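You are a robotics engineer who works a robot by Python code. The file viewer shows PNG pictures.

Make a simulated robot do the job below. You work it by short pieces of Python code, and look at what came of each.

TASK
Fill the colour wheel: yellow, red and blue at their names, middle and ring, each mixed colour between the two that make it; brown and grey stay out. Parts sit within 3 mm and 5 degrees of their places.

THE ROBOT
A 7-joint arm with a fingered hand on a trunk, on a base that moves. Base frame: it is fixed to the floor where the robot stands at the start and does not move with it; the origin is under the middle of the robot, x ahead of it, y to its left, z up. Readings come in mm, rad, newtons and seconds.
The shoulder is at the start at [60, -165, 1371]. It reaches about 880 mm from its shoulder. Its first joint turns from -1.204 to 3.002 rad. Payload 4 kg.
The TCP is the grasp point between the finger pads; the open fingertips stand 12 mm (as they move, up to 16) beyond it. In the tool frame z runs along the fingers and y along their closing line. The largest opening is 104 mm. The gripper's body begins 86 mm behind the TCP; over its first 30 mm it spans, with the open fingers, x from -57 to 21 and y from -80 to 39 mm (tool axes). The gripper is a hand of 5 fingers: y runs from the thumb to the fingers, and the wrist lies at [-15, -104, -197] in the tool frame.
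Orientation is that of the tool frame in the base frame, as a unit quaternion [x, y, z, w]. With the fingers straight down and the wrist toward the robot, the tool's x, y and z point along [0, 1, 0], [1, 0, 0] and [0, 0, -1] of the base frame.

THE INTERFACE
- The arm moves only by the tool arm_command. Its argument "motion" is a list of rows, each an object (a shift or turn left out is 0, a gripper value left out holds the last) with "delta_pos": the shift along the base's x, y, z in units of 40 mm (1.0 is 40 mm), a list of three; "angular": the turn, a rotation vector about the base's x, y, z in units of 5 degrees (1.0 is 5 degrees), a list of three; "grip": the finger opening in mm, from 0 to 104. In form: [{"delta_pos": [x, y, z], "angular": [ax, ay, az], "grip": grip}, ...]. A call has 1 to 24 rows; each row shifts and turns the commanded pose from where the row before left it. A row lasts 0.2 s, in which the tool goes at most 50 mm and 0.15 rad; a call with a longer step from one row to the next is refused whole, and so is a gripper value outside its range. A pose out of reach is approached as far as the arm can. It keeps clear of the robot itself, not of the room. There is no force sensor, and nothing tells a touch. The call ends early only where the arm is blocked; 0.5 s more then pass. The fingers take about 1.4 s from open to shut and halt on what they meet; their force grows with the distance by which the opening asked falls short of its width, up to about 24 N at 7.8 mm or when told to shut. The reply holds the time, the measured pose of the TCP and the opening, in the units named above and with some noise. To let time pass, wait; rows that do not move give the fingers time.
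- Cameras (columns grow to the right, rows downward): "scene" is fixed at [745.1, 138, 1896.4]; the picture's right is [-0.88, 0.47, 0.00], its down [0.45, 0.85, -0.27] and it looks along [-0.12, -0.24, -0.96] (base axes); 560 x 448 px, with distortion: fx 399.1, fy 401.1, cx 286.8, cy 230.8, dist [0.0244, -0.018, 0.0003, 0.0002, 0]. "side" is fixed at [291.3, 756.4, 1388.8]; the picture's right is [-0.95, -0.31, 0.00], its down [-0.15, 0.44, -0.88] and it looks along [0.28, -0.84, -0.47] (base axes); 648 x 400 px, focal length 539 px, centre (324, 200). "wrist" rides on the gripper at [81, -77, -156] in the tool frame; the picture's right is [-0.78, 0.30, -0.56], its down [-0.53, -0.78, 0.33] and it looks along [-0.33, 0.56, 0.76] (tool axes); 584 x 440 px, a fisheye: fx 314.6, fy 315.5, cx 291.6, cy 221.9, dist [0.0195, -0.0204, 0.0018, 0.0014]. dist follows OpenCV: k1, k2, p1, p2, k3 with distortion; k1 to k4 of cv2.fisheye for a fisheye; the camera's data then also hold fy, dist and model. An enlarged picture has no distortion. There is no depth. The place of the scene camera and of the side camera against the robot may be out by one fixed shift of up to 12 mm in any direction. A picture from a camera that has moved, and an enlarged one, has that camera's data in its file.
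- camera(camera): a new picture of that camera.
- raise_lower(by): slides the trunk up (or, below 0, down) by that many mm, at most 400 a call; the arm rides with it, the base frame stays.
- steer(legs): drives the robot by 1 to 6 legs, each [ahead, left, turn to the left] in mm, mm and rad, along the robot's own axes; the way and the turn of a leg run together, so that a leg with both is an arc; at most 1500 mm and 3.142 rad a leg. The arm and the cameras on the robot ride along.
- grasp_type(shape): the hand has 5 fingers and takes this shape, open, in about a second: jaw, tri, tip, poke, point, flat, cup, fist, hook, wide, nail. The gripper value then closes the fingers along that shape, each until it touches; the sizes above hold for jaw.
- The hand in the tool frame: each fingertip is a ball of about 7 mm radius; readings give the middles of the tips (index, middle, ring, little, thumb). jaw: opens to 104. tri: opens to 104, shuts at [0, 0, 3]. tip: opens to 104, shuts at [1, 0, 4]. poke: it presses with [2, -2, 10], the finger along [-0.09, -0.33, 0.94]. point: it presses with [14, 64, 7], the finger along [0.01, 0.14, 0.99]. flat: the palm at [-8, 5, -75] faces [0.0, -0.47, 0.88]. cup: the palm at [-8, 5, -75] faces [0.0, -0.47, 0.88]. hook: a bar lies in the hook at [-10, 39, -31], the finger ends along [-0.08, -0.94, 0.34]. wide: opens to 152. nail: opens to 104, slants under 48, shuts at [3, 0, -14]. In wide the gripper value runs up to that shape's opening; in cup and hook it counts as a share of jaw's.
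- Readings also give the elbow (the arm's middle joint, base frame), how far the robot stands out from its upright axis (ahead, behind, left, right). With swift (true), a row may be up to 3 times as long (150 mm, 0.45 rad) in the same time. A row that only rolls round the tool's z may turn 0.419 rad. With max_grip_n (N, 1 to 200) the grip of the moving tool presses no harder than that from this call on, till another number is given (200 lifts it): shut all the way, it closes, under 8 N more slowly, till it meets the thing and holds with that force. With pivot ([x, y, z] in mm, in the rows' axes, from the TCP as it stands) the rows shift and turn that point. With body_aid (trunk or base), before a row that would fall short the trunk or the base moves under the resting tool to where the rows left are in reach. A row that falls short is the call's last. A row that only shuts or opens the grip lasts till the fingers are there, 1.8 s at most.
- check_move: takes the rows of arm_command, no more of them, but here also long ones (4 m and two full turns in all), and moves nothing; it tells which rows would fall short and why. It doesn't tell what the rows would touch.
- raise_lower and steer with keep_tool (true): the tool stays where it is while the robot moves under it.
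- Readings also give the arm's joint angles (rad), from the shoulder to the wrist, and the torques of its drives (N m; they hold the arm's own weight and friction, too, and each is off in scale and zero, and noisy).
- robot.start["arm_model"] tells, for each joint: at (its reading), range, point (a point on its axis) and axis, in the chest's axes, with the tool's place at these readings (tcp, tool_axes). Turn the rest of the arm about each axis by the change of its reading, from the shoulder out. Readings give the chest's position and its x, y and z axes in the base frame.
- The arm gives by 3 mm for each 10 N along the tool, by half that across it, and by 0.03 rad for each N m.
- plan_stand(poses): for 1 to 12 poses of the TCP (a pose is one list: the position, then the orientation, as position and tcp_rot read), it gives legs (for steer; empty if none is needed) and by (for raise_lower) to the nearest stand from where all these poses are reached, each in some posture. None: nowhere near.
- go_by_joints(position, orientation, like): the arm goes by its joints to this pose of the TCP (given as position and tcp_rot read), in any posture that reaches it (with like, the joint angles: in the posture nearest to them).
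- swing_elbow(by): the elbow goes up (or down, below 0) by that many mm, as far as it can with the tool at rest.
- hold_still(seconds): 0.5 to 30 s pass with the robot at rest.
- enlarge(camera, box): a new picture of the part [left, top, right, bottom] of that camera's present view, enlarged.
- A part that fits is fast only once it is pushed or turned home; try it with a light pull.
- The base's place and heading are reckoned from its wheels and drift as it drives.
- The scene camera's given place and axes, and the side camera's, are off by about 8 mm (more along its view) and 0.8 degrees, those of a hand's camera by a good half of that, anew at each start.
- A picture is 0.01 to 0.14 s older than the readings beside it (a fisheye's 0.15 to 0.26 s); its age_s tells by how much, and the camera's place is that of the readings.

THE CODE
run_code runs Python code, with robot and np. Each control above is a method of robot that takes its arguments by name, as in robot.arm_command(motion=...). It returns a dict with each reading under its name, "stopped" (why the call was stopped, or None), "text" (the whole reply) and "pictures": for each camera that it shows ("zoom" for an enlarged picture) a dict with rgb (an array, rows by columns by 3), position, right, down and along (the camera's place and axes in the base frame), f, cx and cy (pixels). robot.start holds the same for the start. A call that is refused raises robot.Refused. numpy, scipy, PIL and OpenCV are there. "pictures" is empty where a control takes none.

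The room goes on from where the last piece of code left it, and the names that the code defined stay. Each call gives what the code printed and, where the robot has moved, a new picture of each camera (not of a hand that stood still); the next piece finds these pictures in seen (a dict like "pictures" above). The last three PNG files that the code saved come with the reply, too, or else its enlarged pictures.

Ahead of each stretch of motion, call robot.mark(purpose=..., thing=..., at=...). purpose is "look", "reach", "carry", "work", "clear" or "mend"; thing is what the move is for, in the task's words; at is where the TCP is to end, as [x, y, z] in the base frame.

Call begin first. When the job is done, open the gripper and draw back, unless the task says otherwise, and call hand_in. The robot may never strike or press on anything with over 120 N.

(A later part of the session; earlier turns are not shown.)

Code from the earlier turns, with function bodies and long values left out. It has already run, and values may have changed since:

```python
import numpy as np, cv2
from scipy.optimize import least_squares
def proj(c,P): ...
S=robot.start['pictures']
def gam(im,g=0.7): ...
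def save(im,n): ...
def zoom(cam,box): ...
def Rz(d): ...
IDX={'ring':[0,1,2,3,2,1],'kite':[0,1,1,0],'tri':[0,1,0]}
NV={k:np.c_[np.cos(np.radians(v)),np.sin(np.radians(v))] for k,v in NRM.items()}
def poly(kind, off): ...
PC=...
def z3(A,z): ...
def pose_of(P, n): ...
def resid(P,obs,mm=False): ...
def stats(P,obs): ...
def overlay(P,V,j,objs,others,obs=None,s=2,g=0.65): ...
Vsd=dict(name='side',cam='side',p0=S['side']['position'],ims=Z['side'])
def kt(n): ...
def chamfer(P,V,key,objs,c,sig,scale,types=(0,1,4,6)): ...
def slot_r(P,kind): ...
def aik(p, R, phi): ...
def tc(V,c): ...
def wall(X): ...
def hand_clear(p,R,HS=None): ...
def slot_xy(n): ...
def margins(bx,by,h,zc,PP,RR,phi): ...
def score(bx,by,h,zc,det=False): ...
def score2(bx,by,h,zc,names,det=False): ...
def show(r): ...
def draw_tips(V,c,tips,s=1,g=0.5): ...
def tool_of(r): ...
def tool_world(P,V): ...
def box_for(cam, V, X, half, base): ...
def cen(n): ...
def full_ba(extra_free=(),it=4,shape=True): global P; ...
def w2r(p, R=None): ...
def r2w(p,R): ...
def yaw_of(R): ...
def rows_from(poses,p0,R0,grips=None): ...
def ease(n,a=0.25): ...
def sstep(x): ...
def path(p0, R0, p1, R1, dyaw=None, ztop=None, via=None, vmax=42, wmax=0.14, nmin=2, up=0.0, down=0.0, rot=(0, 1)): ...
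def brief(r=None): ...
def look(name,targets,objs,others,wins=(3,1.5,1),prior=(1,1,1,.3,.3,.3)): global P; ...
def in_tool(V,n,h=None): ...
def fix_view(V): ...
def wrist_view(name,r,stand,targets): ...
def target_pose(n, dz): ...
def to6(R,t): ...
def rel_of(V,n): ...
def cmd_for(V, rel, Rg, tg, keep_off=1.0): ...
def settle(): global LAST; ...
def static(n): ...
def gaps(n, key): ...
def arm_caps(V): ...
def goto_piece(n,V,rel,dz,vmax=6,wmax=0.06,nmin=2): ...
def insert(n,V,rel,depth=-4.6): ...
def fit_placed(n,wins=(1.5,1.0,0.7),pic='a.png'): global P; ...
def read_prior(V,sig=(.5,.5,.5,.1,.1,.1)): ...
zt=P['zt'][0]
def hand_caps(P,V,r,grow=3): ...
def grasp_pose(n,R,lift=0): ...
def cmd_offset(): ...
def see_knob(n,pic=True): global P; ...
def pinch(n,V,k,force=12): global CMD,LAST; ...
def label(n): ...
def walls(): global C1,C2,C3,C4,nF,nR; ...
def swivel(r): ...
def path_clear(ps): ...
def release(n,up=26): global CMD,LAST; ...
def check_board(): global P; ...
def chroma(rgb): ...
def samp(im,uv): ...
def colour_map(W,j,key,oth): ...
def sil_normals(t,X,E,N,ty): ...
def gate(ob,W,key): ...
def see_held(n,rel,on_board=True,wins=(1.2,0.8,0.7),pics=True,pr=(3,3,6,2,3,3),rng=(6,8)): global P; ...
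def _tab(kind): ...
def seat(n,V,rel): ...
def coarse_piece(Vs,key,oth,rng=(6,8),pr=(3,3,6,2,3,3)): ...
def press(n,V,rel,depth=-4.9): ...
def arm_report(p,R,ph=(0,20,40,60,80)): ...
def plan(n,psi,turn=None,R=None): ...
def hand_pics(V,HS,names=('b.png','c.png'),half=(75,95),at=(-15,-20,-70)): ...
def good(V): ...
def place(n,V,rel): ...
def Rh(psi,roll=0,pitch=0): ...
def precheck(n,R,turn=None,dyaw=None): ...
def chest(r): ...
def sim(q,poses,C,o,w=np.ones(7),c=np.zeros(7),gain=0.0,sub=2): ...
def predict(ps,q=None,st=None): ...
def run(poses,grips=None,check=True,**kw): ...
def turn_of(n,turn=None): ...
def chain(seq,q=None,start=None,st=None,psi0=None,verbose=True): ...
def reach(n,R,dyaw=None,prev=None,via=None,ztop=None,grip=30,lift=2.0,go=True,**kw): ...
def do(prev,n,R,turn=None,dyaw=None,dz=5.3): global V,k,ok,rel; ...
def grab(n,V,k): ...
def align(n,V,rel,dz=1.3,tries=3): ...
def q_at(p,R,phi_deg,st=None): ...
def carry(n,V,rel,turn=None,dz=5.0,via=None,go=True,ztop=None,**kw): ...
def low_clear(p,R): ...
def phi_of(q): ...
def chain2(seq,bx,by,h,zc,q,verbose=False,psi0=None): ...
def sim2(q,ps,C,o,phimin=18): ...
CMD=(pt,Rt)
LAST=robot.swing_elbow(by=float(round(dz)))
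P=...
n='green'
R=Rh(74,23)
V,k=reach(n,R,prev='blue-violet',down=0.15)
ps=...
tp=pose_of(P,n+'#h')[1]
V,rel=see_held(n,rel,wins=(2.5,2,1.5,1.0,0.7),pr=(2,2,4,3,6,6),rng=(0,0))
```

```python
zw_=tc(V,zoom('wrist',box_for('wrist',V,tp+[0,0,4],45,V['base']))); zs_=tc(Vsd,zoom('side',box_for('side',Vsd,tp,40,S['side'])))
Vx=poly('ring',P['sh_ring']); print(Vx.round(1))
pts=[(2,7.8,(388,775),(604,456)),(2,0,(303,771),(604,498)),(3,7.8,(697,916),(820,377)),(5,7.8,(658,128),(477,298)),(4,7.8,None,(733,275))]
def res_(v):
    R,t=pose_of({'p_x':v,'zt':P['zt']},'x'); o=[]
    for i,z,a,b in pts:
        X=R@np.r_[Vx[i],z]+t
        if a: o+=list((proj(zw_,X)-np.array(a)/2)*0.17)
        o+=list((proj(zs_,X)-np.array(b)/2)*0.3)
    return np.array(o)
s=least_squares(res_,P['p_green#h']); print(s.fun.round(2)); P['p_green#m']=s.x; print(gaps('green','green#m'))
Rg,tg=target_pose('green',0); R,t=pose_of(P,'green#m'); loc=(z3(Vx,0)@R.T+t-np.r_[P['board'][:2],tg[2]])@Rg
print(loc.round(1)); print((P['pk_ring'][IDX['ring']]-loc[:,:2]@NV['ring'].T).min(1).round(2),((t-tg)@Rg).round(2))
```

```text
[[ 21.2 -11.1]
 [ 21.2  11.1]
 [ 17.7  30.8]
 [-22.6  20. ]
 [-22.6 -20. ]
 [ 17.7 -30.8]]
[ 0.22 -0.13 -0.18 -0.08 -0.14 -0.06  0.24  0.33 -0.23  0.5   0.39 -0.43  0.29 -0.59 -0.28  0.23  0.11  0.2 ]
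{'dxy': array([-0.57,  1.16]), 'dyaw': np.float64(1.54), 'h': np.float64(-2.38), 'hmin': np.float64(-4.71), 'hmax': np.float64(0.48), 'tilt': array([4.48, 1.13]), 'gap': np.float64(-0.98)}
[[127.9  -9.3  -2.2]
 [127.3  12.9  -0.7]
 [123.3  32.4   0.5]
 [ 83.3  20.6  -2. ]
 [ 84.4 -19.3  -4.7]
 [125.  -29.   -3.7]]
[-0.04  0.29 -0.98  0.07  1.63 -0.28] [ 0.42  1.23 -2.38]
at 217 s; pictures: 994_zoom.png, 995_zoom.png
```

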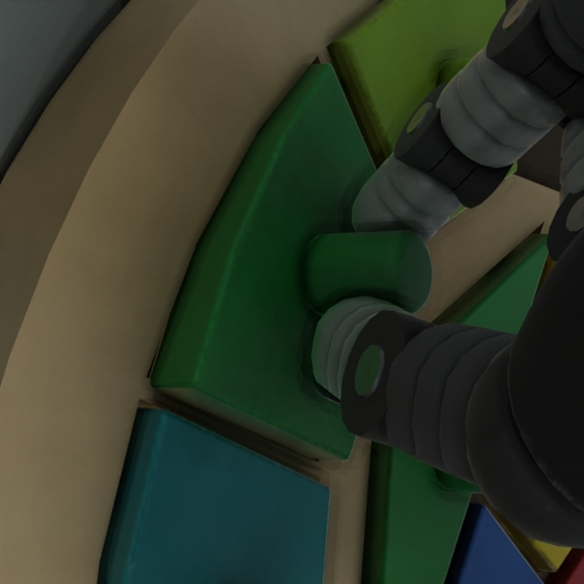

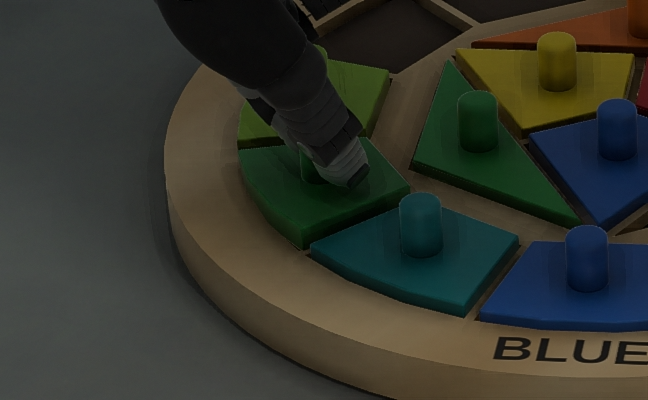

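```python
rel=rel_of(V,'green#m'); p0,R0c=CMD; d=np.array([1.0,-1.55,0]); R1=Rz(-1.5)@R0c
robot.mark(purpose='mend',thing='green ring piece: corner on the divider',at=(p0+d-[0,0,0.5]).round(1).tolist())
run([(p0+[0,0,2.2]+0.3*d,R0c),(p0+[0,0,2.2]+d,R1),(p0+d+[0,0,0.8],R1),(p0+d+[0,0,-0.6],R1)],check=False); settle(); brief()
Rt,pt=tool_of(LAST); t,R=r2w(pt,Rt); Rg,tg=target_pose(n,-4.0)
V,rel=see_held(n,(R.T@Rg,R.T@(tg-t)),wins=(2.0,1.5,1.0,0.7),pr=(1,1,2,2,3,3),rng=(0,0))
save(cv2.resize(gam(zoom('wrist',box_for('wrist',V,tp+[0,0,4],45,V['base']))['rgb'],0.55),None,fx=1.5,fy=1.5,interpolation=cv2.INTER_CUBIC),'b.png')
save(cv2.resize(gam(zoom('side',box_for('side',Vsd,tp,40,S['side']))['rgb'],0.55),None,fx=1.5,fy=1.5,interpolation=cv2.INTER_CUBIC),'c.png')
```

```text
t 218.5 pos [716.  -36.1 866.6] err [ 0.6 -0.   0.1] [-0.06 -0.17 -0.05] yaw -40.0 grip 10.0 q [-0.01  0.21 -0.09  1.71 -0.55 -1.64  0.87] elbow [375.2, -32.6, 1038.3] chest z 1372.0
w90 {('w90', 'board'): (160, 0.127), ('w90', 'pc'): (295, 0.2)} vs reading [ 0.2   0.33 -0.03 -0.03 -0.02  0.06]
  held q 1.00 {('w90', 'pc'): (20, 0.101), ('side', 'pc'): (30, 0.083)} sd [0.24 0.56 0.54 0.44 0.41 0.32] fine-coarse [ 0.94 -0.38  1.83 -0.03  0.68 -1.25]
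  slip [ 0.3   0.97 -0.09] [-1.22  1.33 -1.45]
   {'dxy': array([ 1.15, -0.06]), 'dyaw': np.float64(1.89), 'h': np.float64(-4.07), 'hmin': np.float64(-4.77), 'hmax': np.float64(-3.39), 'tilt': array([ 0.64, -1.27]), 'gap': np.float64(-1.12)}
at 219 s; pictures: scene, wrist, side, a.png, b.png, c.png
```

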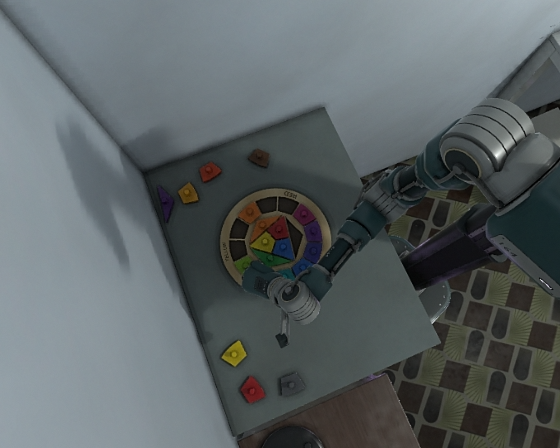

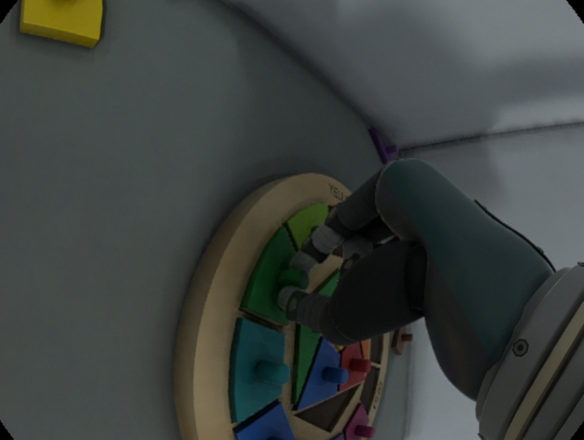

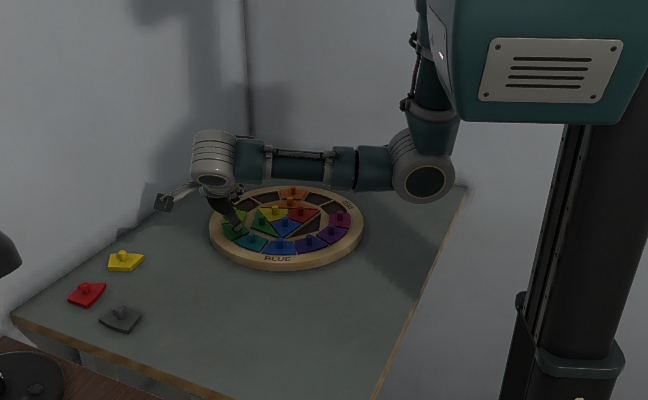

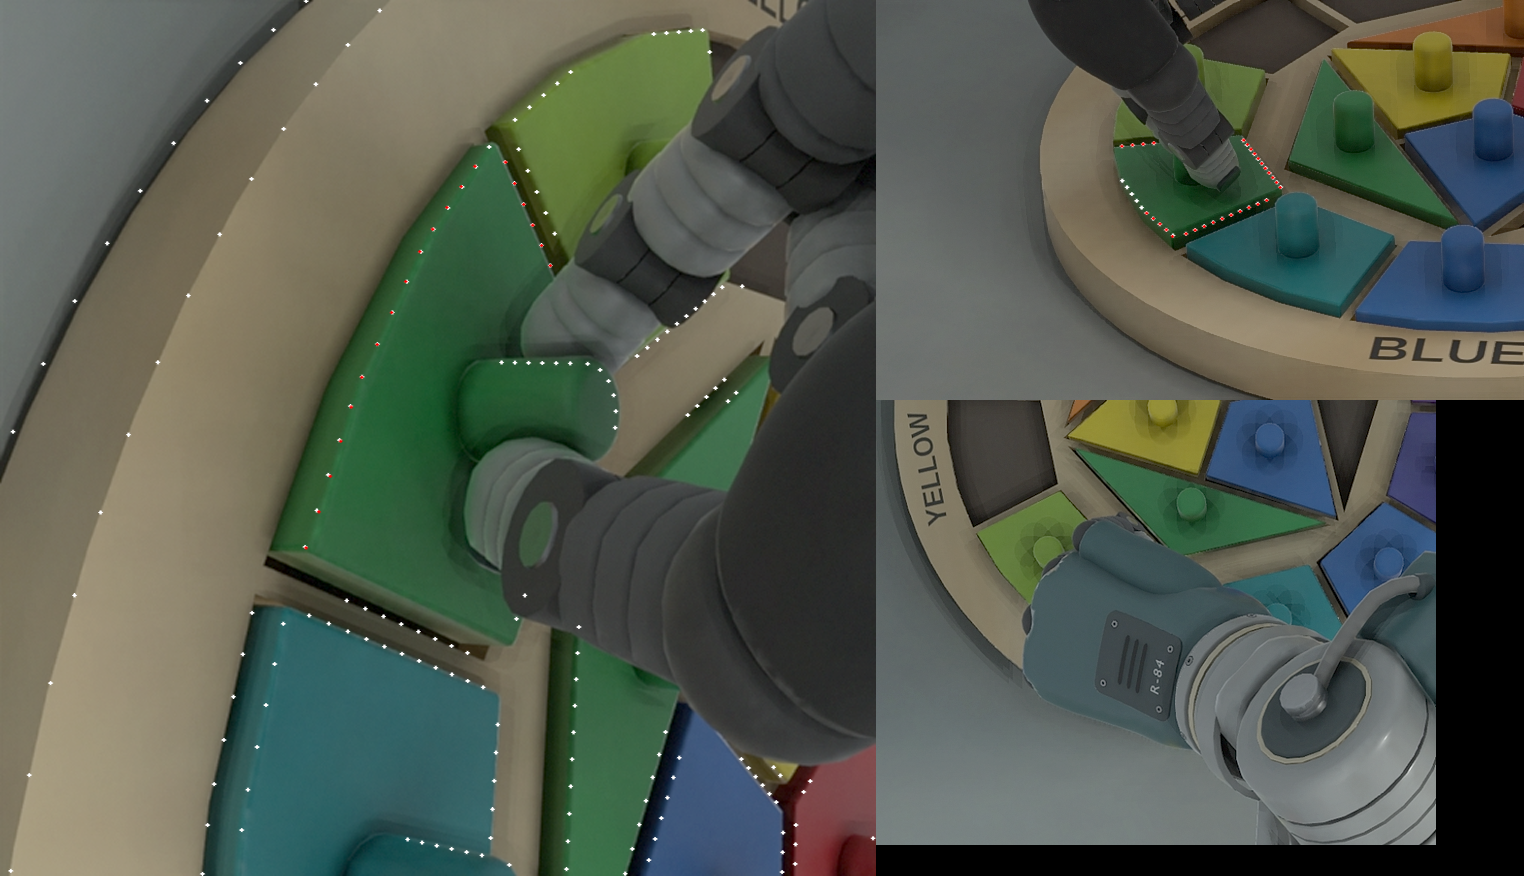

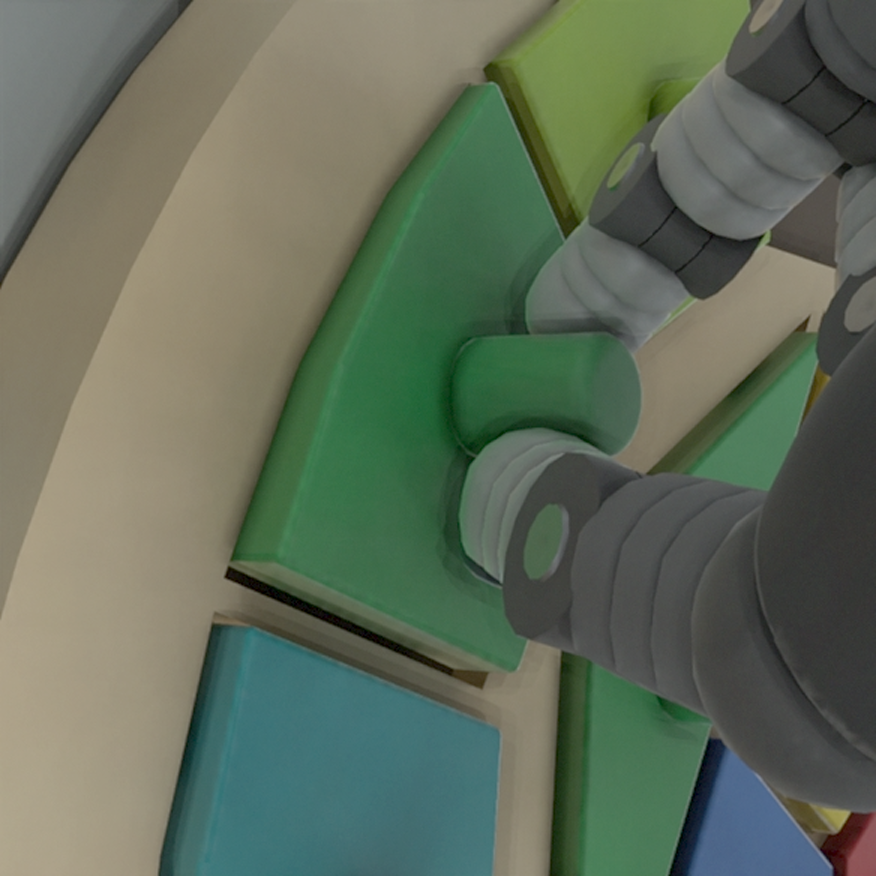

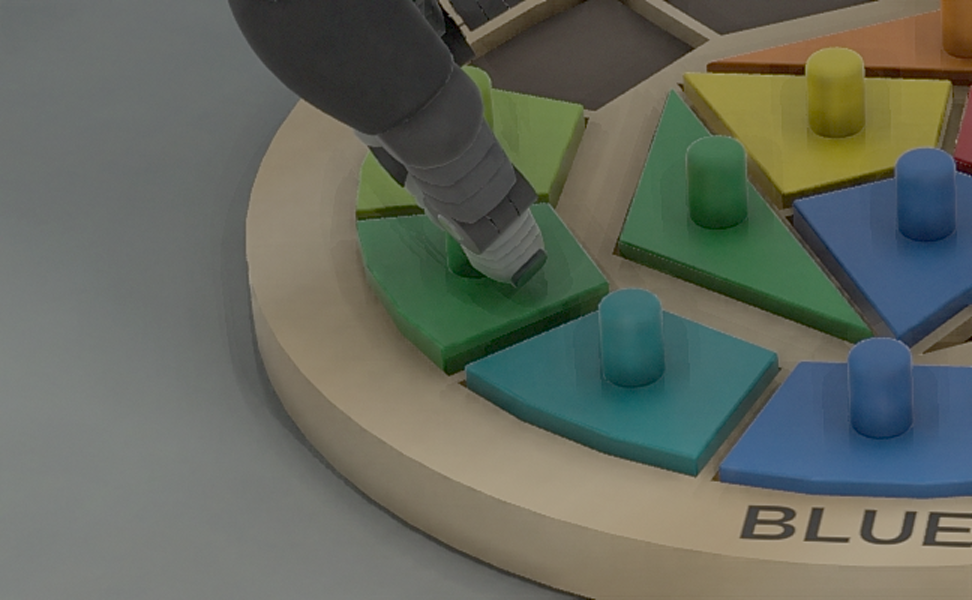

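```python
n='violet tri'; R=Rh(-70,-18); print(hand_clear(np.r_[P['p_'+n][:2],zt+21],R),low_clear(np.r_[P['p_'+n][:2],zt+21],R)); precheck(n,R)
release('green')
ps=reach(n,R,go=False,down=0.15,rot=(0,0.9)); print(predict(ps),[round(hand_clear(*r2w(p,R_))) for p,R_ in ps])
V,k=reach(n,R,prev='green',down=0.15,rot=(0,0.9),grip=27)
```

```text
13.745825406133488 14.654649249172053
violet tri -70 clear 15.0 15.0 every row is in reach
{'elbow_wall': 300, 'end_wall': 302, 'elbow_zmin': 1041, 'jm': np.float64(0.33), 'j': 6, 'hand': np.float64(15.0), 'q': array([ 0.28,  0.55,  0.56,  0.86, -0.02, -0.76,  0.97]), 'elbow': array([ 484., -124., 1103.])} [140, 127, 111, 96, 82, 69, 53, 38, 19, 15, 15]
  predicted {'elbow_wall': 300, 'end_wall': 302, 'elbow_zmin': 1041, 'jm': np.float64(0.33), 'j': 6, 'hand': np.float64(15.0), 'q': array([ 0.28,  0.55,  0.56,  0.86, -0.02, -0.76,  0.97]), 'elbow': array([ 484., -124., 1103.])}
t 223.8 pos [ 856.2 -356.8  851.5] err [-0.8 -0.1 -0.4] [-0.15  0.17 -0.21] yaw -70.3 grip 27.3 q [ 0.26  0.53  0.58  0.91 -0.04 -0.78  0.98] elbow [473.1, -123.2, 1097.6] chest z 1371.1
rows 11 swivel (18, 614)
board moved [ 0.02 -0.01 -0.  ] [0.05 0.06 0.04]
placed green {('side', 'pc'): (59, 0.084), ('scene', 'pc'): (30, 0.041)} {'dxy': array([ 1.14, -0.07]), 'dyaw': np.float64(0.18), 'h': np.float64(-4.14), 'hmin': np.float64(-4.48), 'hmax': np.float64(-3.83), 'tilt': array([ 0.33, -0.62]), 'gap': np.float64(-0.31)} [0.14 0.16 0.43 0.16 0.34 0.37]
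w91 {('w91', 'pc'): (96, 0.058)} {('w91', 'pc'): (56, 0.041)} vs reading [ 0.24 -0.22 -0.32  0.07  0.14 -0.03] sd [0.09 0.2  0.41 0.28 0.23 0.12]
  knob in tool [0.84 0.15 3.95]
at 224 s; pictures: scene, wrist, side, b.png, a.png
```

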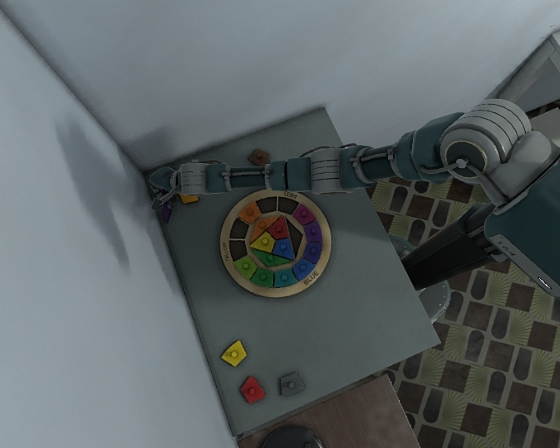

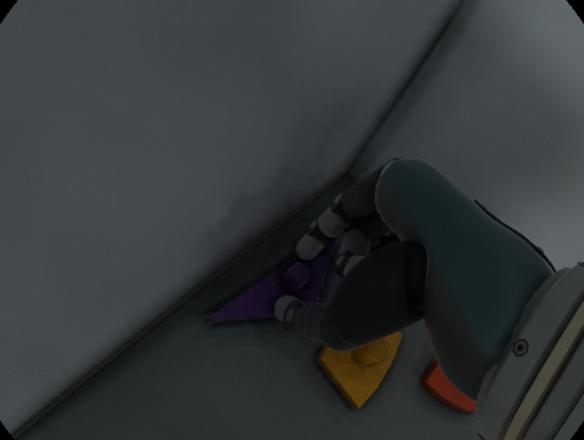

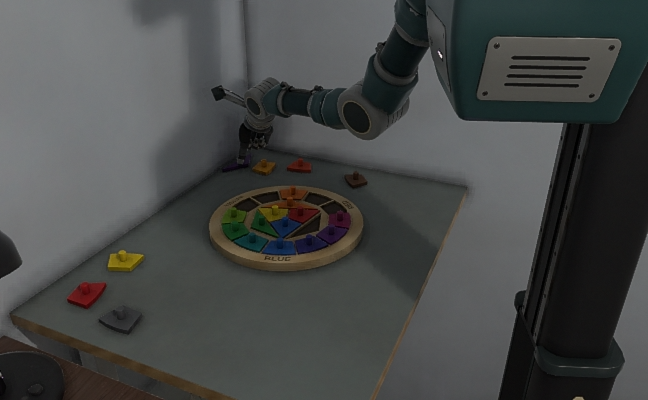

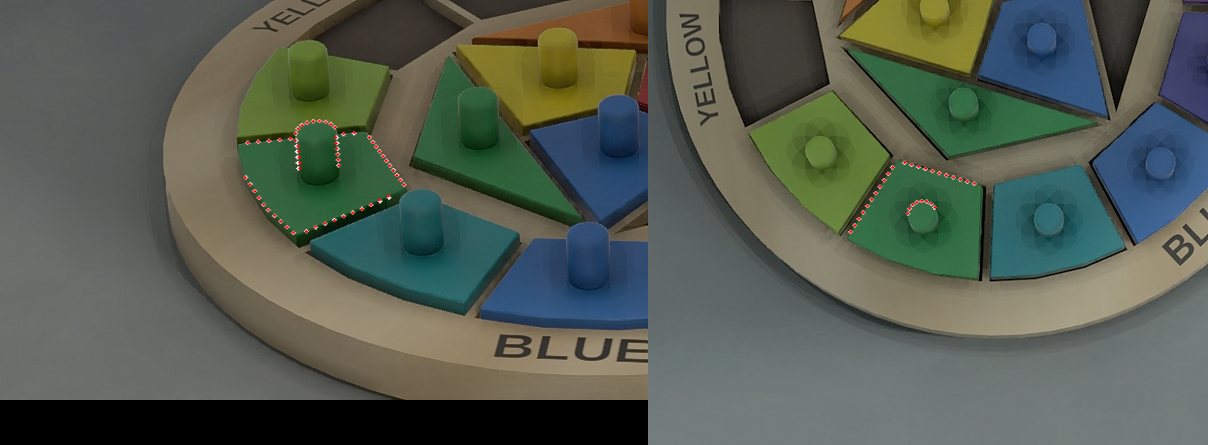

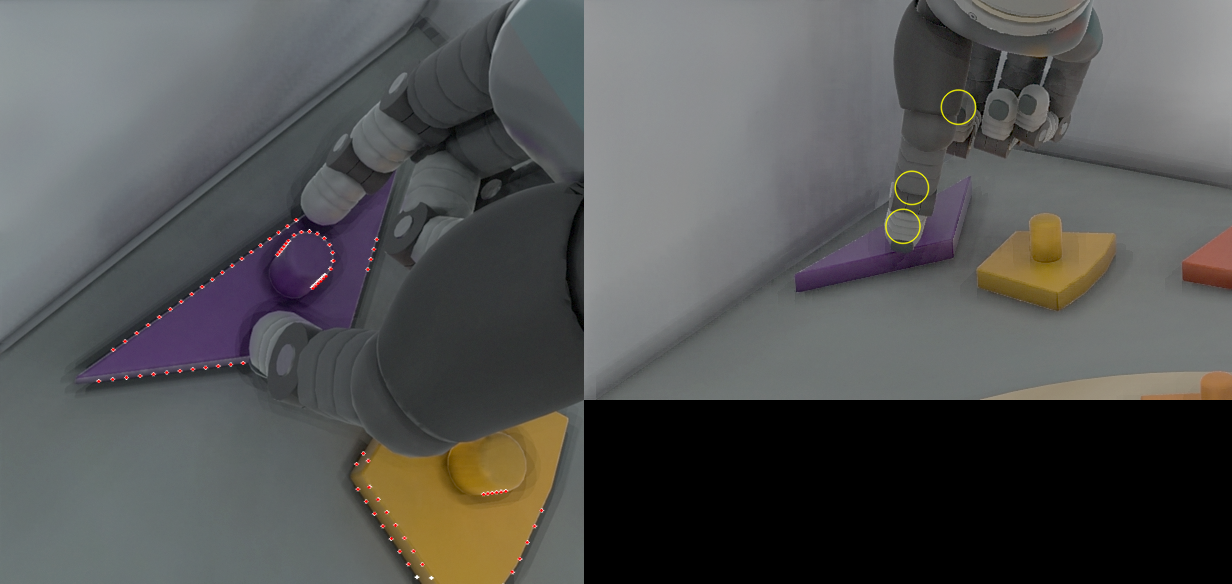

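```python
def place(n,V,rel):
    if not good(V): print('doubtful fit'); return V,rel,False
    V,rel,ok=align(n,V,rel)
    if not ok: print('not aligned'); return V,rel,False
    V,rel=seat(n,V,rel); g=gaps(n,n+'#h'); flat=np.hypot(*g['tilt'])<1.8 and abs(g['dyaw'])<1.6
    if flat and -3.6<g['h']<-1.0 and g['hmax']<-0.5: V,rel=press(n,V,rel); g=gaps(n,n+'#h')
    ok=flat and g['h']<-3.6 and g['hmax']<-2.5; print('seated',ok); return V,rel,ok
V,rel=grab(n,V,k)
ps=carry(n,V,rel,dz=6.5,go=False); print(len(ps),predict(ps),[round(hand_clear(*r2w(p,R_))) for p,R_ in ps])
V,rel=carry(n,V,rel,dz=6.5)
```

```text
t 225.3 pos [ 855.7 -356.4  850.8] err [-2.  -0.1 -0.7] [-0.15  0.17 -0.21] yaw -70.3 grip 11.2 q [ 0.26  0.53  0.58  0.9  -0.04 -0.78  0.98] elbow [476.3, -122.9, 1098.4] chest z 1371.1
[0.8, 7.5, 3.1] [0.5, -16.0, 3.7]
w92 {('w92', 'pc'): (41, 0.059)} vs reading [ 1.82 -0.06  0.55  0.05  0.03 -0.04]
  held q 0.59 {('w92', 'pc'): (32, 0.055), ('side', 'pc'): (58, 0.245), ('scene', 'pc'): (37, 0.123)} sd [0.1  0.23 0.2  0.16 0.27 0.48] fine-coarse [-0.59 -0.4  -0.56 -0.06  0.85  1.22]
  slip [-0.7   0.23  0.18] [ 0.44 -0.08 -1.8 ]
  knob [ 0.74 -3.46  3.92] turned [-0.25  3.89  1.81]
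12 {'elbow_wall': 301, 'end_wall': 475, 'elbow_zmin': 1039, 'jm': np.float64(0.11), 'j': 2, 'hand': np.float64(14.5), 'q': array([-0.51, -0.29,  0.48,  2.16, -0.47, -1.03,  1.27]), 'elbow': array([ 184.,   79., 1076.])} [14, 22, 55, 88, 122, 155, 189, 219, 246, 272, 289, 289]
  predicted {'elbow_wall': 301, 'end_wall': 475, 'elbow_zmin': 1039, 'jm': np.float64(0.11), 'j': 2, 'hand': np.float64(14.5), 'q': array([-0.51, -0.29,  0.48,  2.16, -0.47, -1.03,  1.27]), 'elbow': array([ 184.,   79., 1076.])}
t 229.4 pos [586.  -95.5 874.1] err [ 1.5  2.3 -1. ] [-0.02  0.2   0.02] yaw -75.8 grip 8.4 q [-0.66  0.22  0.13  2.15 -0.44 -1.29  1.82] elbow [180.7, -91.8, 1097.7] chest z 1371.2
12 rows [1.6, 6.7, 4.3] [1.5, -15.5, 3.8]
w93 {('w93', 'board'): (248, 0.052), ('w93', 'pc'): (632, 0.147)} vs reading [ 0.05 -0.72 -0.24  0.09  0.09  0.01]
  held q 0.60 {('w93', 'pc'): (24, 0.05), ('side', 'pc'): (47, 0.138), ('scene', 'pc'): (28, 0.084)} sd [0.1  0.29 0.22 0.24 0.43 0.57] fine-coarse [-0.3   1.9  -1.44  0.53  0.35  0.56]
  slip [ 2.03 -0.33  0.68] [0.3  0.65 2.77]
   {'dxy': array([3.42, 2.42]), 'dyaw': np.float64(-2.52), 'h': np.float64(4.44), 'hmin': np.float64(3.03), 'hmax': np.float64(5.71), 'tilt': array([ 1.32, -0.09]), 'gap': np.float64(-4.66)}
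at 229 s; pictures: scene, wrist, side, a.png
```

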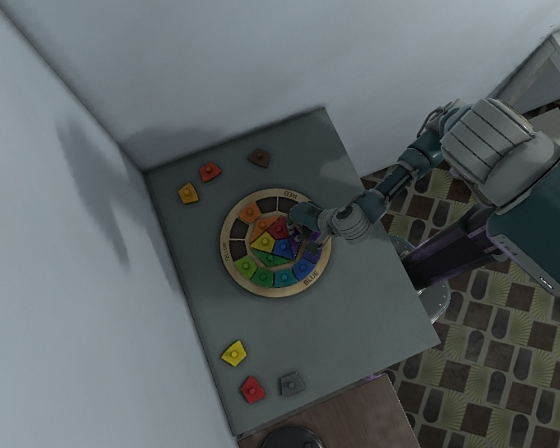

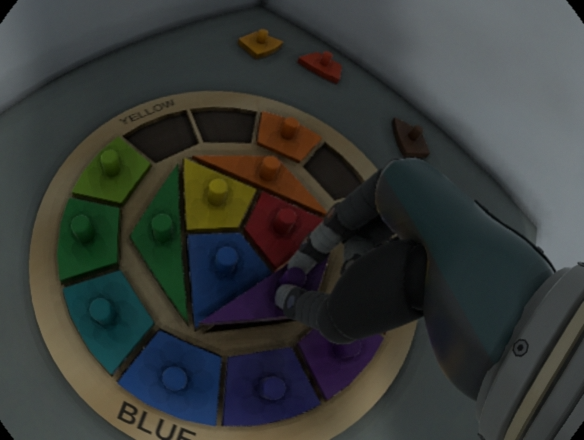

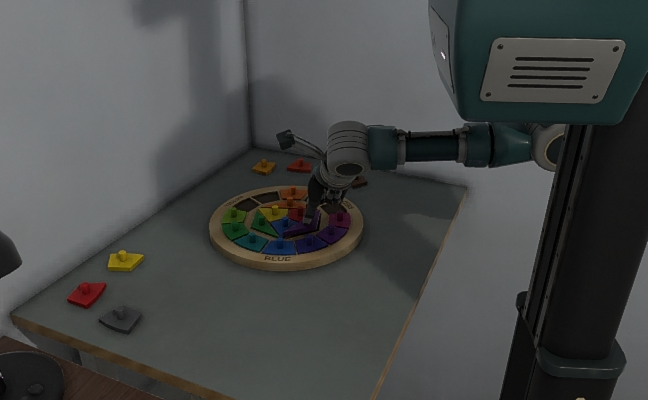

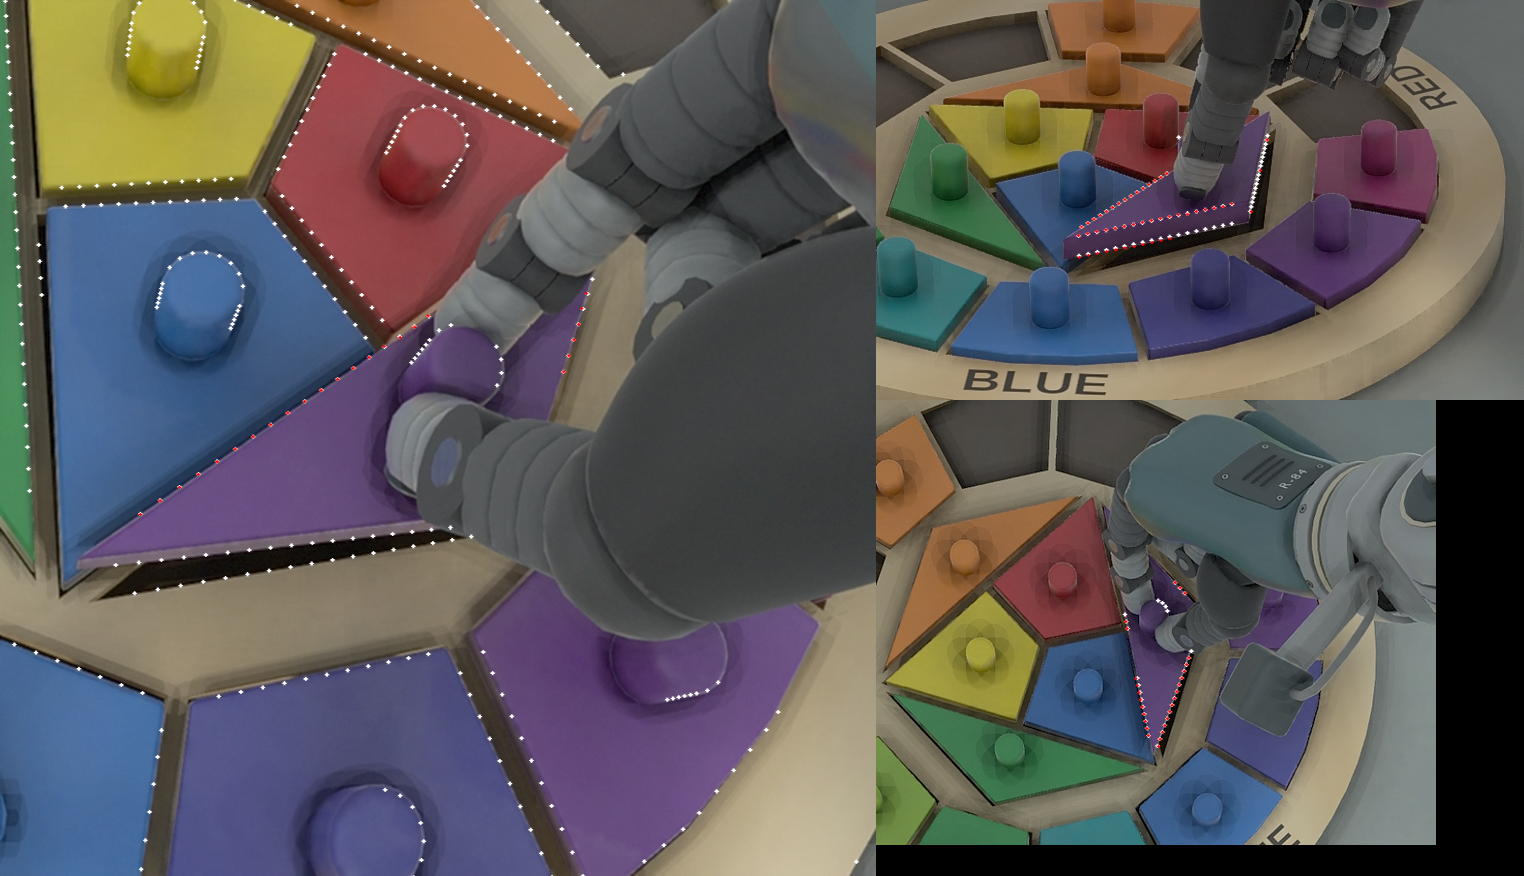

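```python
import inspect
print(gaps(n,n+'#h'), good(V))
```

```text
{'dxy': array([3.42, 2.42]), 'dyaw': np.float64(-2.52), 'h': np.float64(4.44), 'hmin': np.float64(3.03), 'hmax': np.float64(5.71), 'tilt': array([ 1.32, -0.09]), 'gap': np.float64(-4.66)} True
at 229 s; pictures: none, as the robot has not moved
```

```python
goto_piece(n,V,rel,4.0); settle()
V,rel=see_held(n,rel,wins=(1.5,1.0,0.8,0.6),pr=(2,2,3,1.5,2,2),rng=(2,5))
print(V['q'],V['res'])
```

```text
w94 {('w94', 'board'): (244, 0.049), ('w94', 'pc'): (627, 0.137)} vs reading [-0.1   0.6  -1.16  0.1  -0.01  0.18]
  held q 0.52 {('w94', 'pc'): (33, 0.052), ('side', 'pc'): (33, 0.082), ('scene', 'pc'): (25, 0.081)} sd [0.1  0.26 0.18 0.26 0.44 0.6 ] fine-coarse [ 0.2  -0.07  0.34  0.61 -1.68 -2.08]
  slip [-0.88  0.67  0.39] [-0.19  0.03 -4.3 ]
   {'dxy': array([-1.62, -1.9 ]), 'dyaw': np.float64(3.98), 'h': np.float64(3.59), 'hmin': np.float64(2.43), 'hmax': np.float64(5.03), 'tilt': array([-1.35, -0.45]), 'gap': np.float64(-3.1)}
0.5249550180324822 0.06876388981913806
at 231 s; pictures: scene, wrist, side, a.png
```

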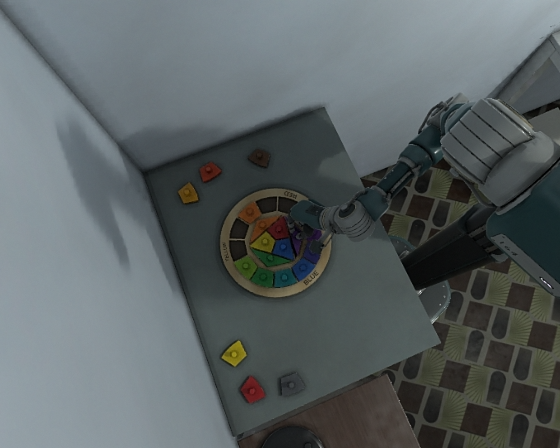

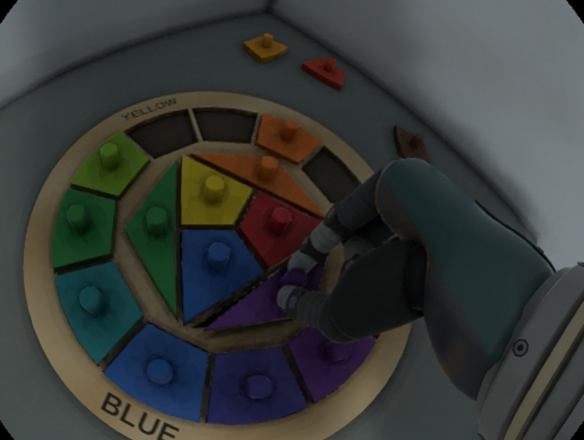

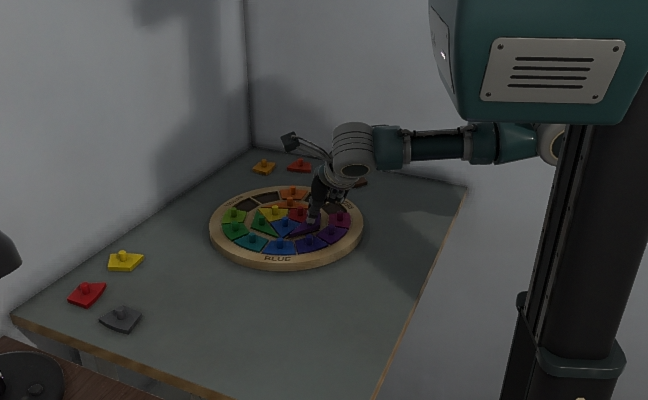

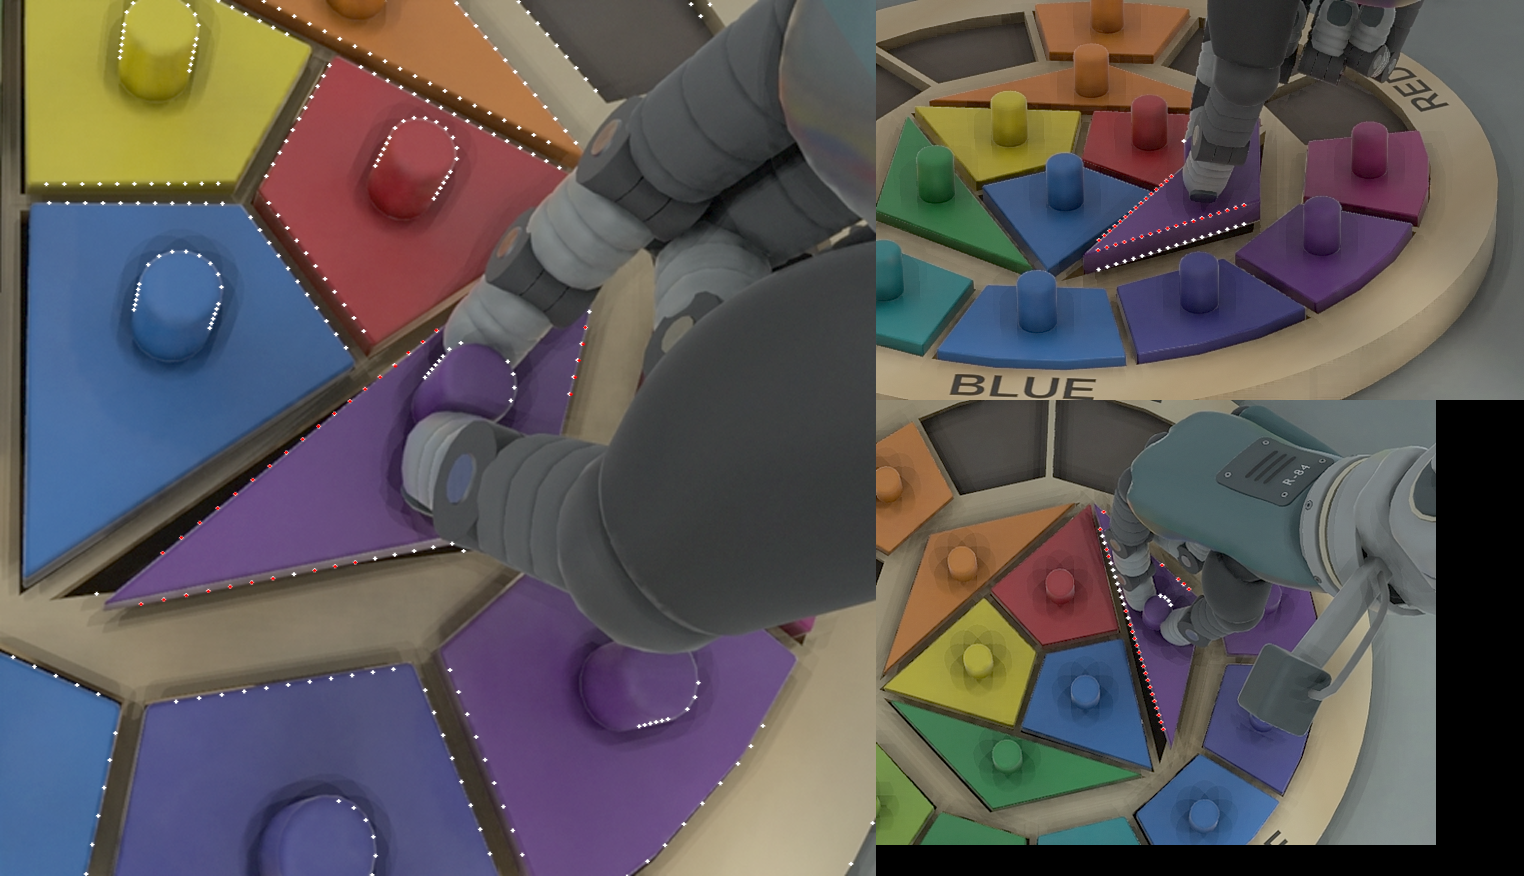

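```python
V,rel,ok=place(n,V,rel); print(ok)
```

```text
w95 {('w95', 'board'): (265, 0.047), ('w95', 'pc'): (619, 0.15)} vs reading [1.12 0.42 0.24 0.13 0.01 0.03]
  held q 0.57 {('w95', 'pc'): (23, 0.125), ('side', 'pc'): (56, 0.12), ('scene', 'pc'): (28, 0.174)} sd [0.08 0.36 0.23 0.22 0.4  0.56] fine-coarse [-0.35 -1.13 -0.07 -0.32  0.05 -1.18]
  slip [ 0.03 -0.01 -0.16] [ 2.6  -0.6   1.94]
   {'dxy': array([ 0.38, -0.43]), 'dyaw': np.float64(-1.03), 'h': np.float64(2.13), 'hmin': np.float64(-0.72), 'hmax': np.float64(4.3), 'tilt': array([2.78, 0.97]), 'gap': np.float64(-0.95)}
w96 {('w96', 'board'): (250, 0.042), ('w96', 'pc'): (659, 0.134)} vs reading [ 1.55  0.27  0.94  0.17  0.09 -0.03]
  held q 0.50 {('w96', 'pc'): (23, 0.03), ('side', 'pc'): (55, 0.058), ('scene', 'pc'): (37, 0.124)} sd [0.07 0.25 0.17 0.22 0.39 0.59] fine-coarse [-0.45 -0.97  0.28 -0.02  2.11  0.69]
  slip [-0.55 -0.05 -0.11] [-0.24 -0.07  0.52]
   {'dxy': array([-0.55,  0.19]), 'dyaw': np.float64(-0.57), 'h': np.float64(2.25), 'hmin': np.float64(2.15), 'hmax': np.float64(2.31), 'tilt': array([0.1 , 0.08]), 'gap': np.float64(-0.41)}
t 234.7 pos [582.  -97.7 865.8] err [-0.7 -0.7  1. ] [ 0.29  0.06 -0.05] yaw -75.7 grip 7.3 q [-0.66  0.2   0.1   2.12 -0.52 -1.27  1.86] elbow [177.1, -85.7, 1095.2] chest z 1370.7
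w97 {('w97', 'board'): (244, 0.043), ('w97', 'pc'): (656, 0.14)} vs reading [ 1.1   0.43  0.24  0.12  0.03 -0.02]
  held q 1.00 {('w97', 'pc'): (23, 0.025), ('side', 'pc'): (29, 0.035), ('scene', 'pc'): (4, 0.127)} sd [0.12 0.57 0.27 0.32 0.44 0.81] fine-coarse [-0.07  0.55 -0.04  0.38 -0.08  0.75]
  slip [ 0.19 -0.54 -0.36] [ 0.1  -0.74  0.04]
   {'dxy': array([-0.39,  0.06]), 'dyaw': np.float64(-0.11), 'h': np.float64(-3.66), 'hmin': np.float64(-3.92), 'hmax': np.float64(-3.34), 'tilt': array([0.13, 0.8 ]), 'gap': np.float64(0.17)}
seated True
True
at 235 s; pictures: scene, wrist, side, a.png
```

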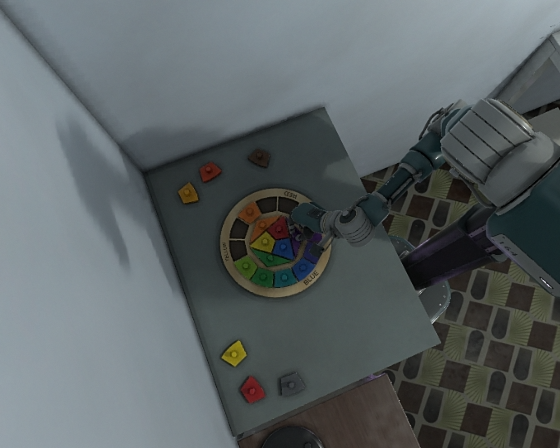

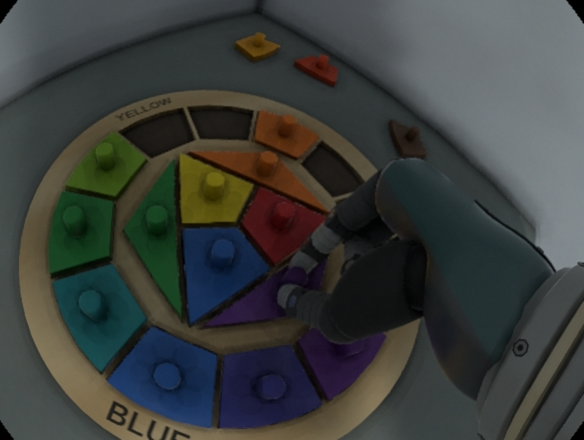

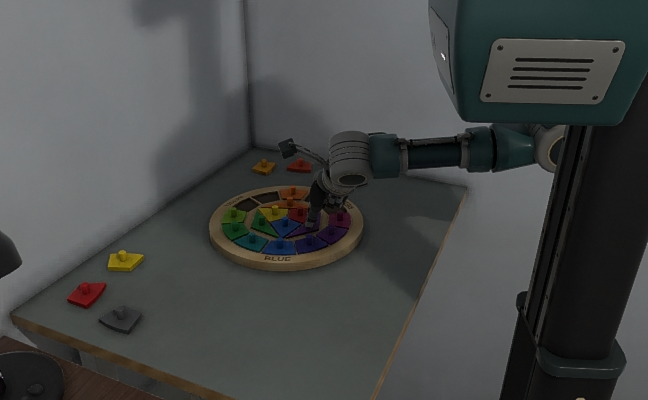

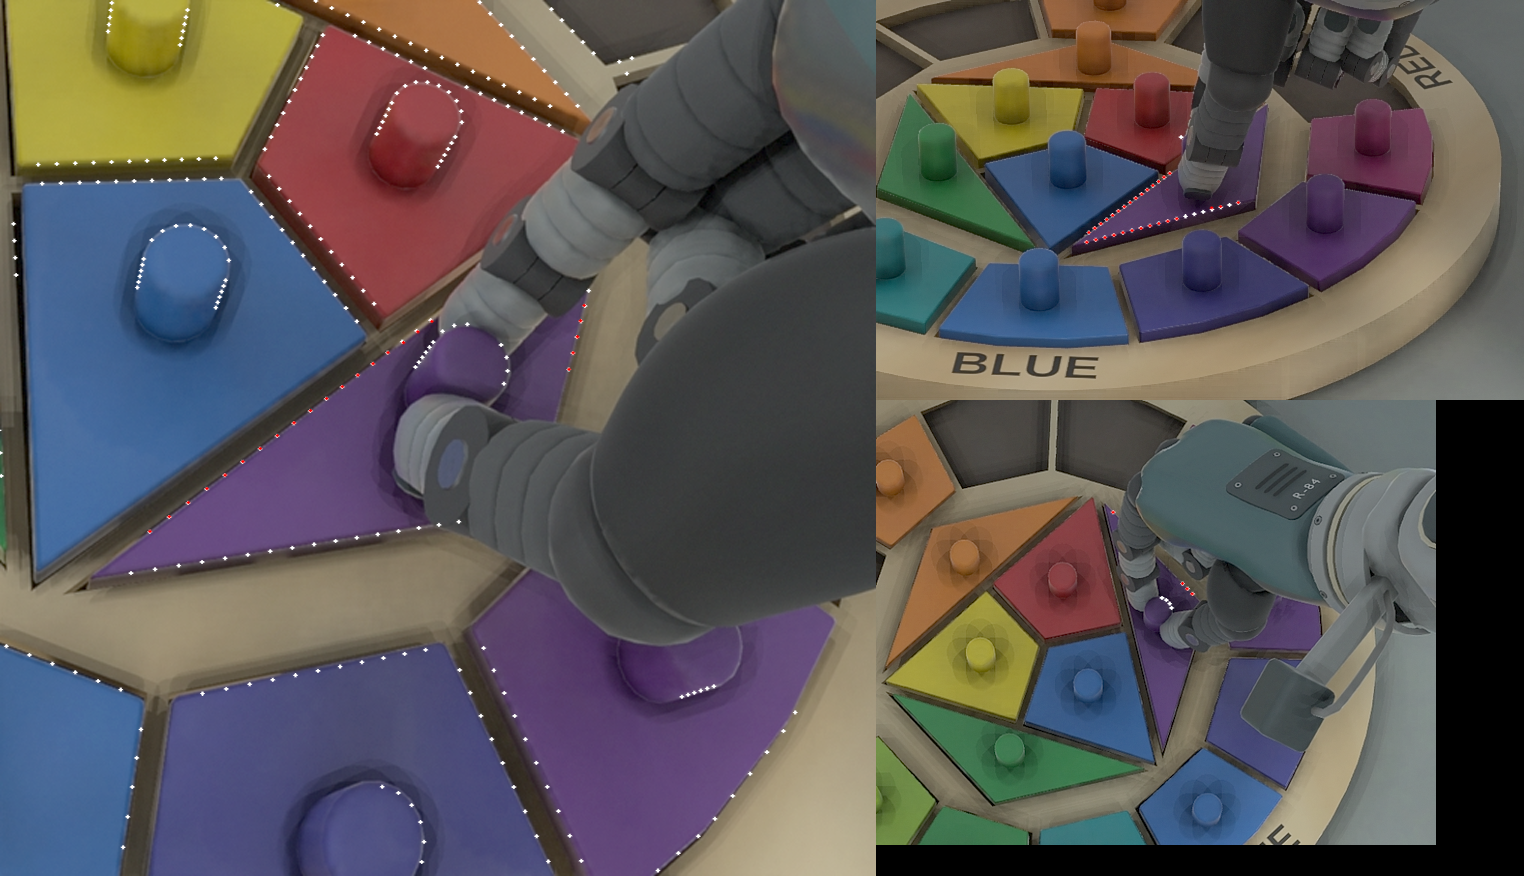

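```python
for m in ['yellow-orange','red-orange','yellow','red']:
    print(m, cen(m).round(1), P['p_'+m][:3].round(1), round((P['board'][2]+PC[m][4]-P['p_'+m][2]+180)%360-180,1))
precheck('yellow-orange',Rh(-70),135)
print(swivel(LAST))
```

```text
yellow-orange [ 796.4 -345.7  837.7] [ 796.4 -345.7  180.2] 134.6
red-orange [ 713.8 -379.4  837.7] [ 713.8 -379.4   95.6] 159.2
yellow [870.7 106.4 837.7] [870.7 106.4 -74.4] 59.3
red [870.1 204.9 837.7] [870.1 204.9 189.3] 35.6
yellow-orange -70 clear 38.4 38.4 every row is in reach
(34, 358)
at 235 s; pictures: scene, wrist, side
```

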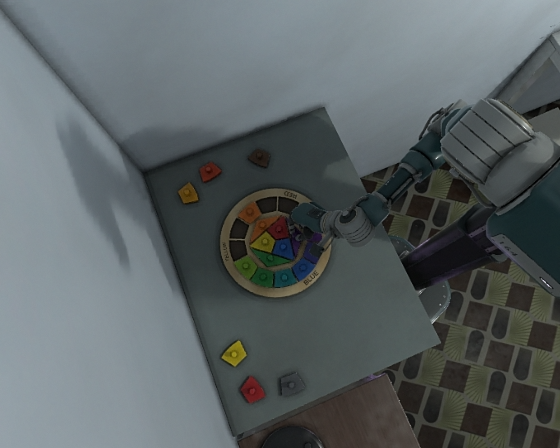

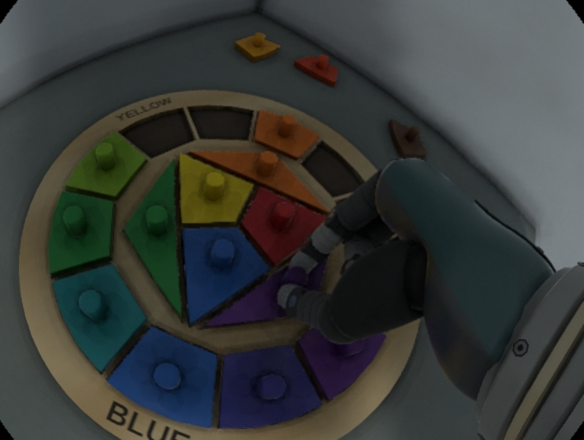

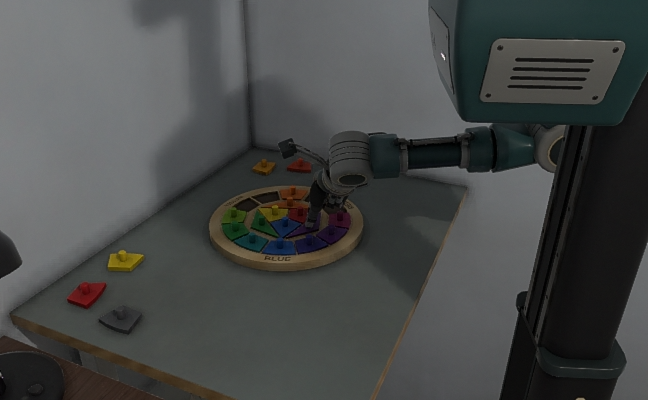

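```python
C,o=chest(LAST); print(o, np.arctan2(C[1,0],C[0,0]))
hh=np.arctan2(C[1,0],C[0,0])
ow=r2w(o,np.eye(3))[0]; print(ow)
seq=[('yellow-orange',-70,-18,135),('red-orange',-95,-18,159),('yellow',-10,-18,59),('red',-55,-18,36)]
print(chain2(seq,ow[0],ow[1],hh,ow[2],np.array(LAST['joint angles']),True))
```

```text
[ 240.8  170.2 1370.7] 0.2591916919707046
[ 244.94597847  173.04990649 1370.74094436]
yellow-orange  pick  psi  -70 phi  35.. 44 end  41 ew 224 jm 0.35 j4 reach 68 body 242 [ 0.24  0.59  0.01  1.09  0.1  -0.84  1.28]
yellow-orange  place psi   64 phi  41.. 71 end  59 ew 150 jm 0.52 j6 reach 27 body 497 [ 0.54  0.73 -0.44  0.76  1.59 -1.47 -1.45]
red-orange     pick  psi  -95 phi  38.. 83 end  38 ew 127 jm 0.56 j6 reach 37 body 462 [ 0.08  0.54  0.17  1.26 -0.12 -1.11  1.65]
red-orange     place psi   64 phi  38..101 end  77 ew  99 jm 0.63 j6 reach 77 body 459 [ 0.12  0.95 -0.32  1.14  1.77 -1.37 -1.42]
yellow         pick  psi  -10 phi  29.. 77 end  29 ew 146 jm 0.64 j2 reach 90 body 401 [ 0.41  0.23 -0.5   1.22  0.25 -0.81  0.71]
yellow         place psi   49 phi  29.. 62 end  62 ew 196 jm 0.65 j2 reach 54 body 402 [ 0.44  0.75 -0.47  0.98  1.63 -1.22 -1.1 ]
red            pick  psi  -55 phi  18.. 62 end  18 ew 194 jm 0.28 j2 reach 50 body 348 [ 0.54 -0.12 -0.68  0.95 -0.45 -1.24  1.85]
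red            place psi  -19 phi  18..113 end 113 ew  98 jm 0.22 j1 reach 62 body 314 [-0.82  1.13 -0.04  1.89  0.05 -0.31  1.54]
[np.float64(98.76263998859345), np.float64(0.22344144177535818), np.float64(27.435357699815654), np.float64(242.3501873569299)]
at 235 s; pictures: none, as the robot has not moved
```

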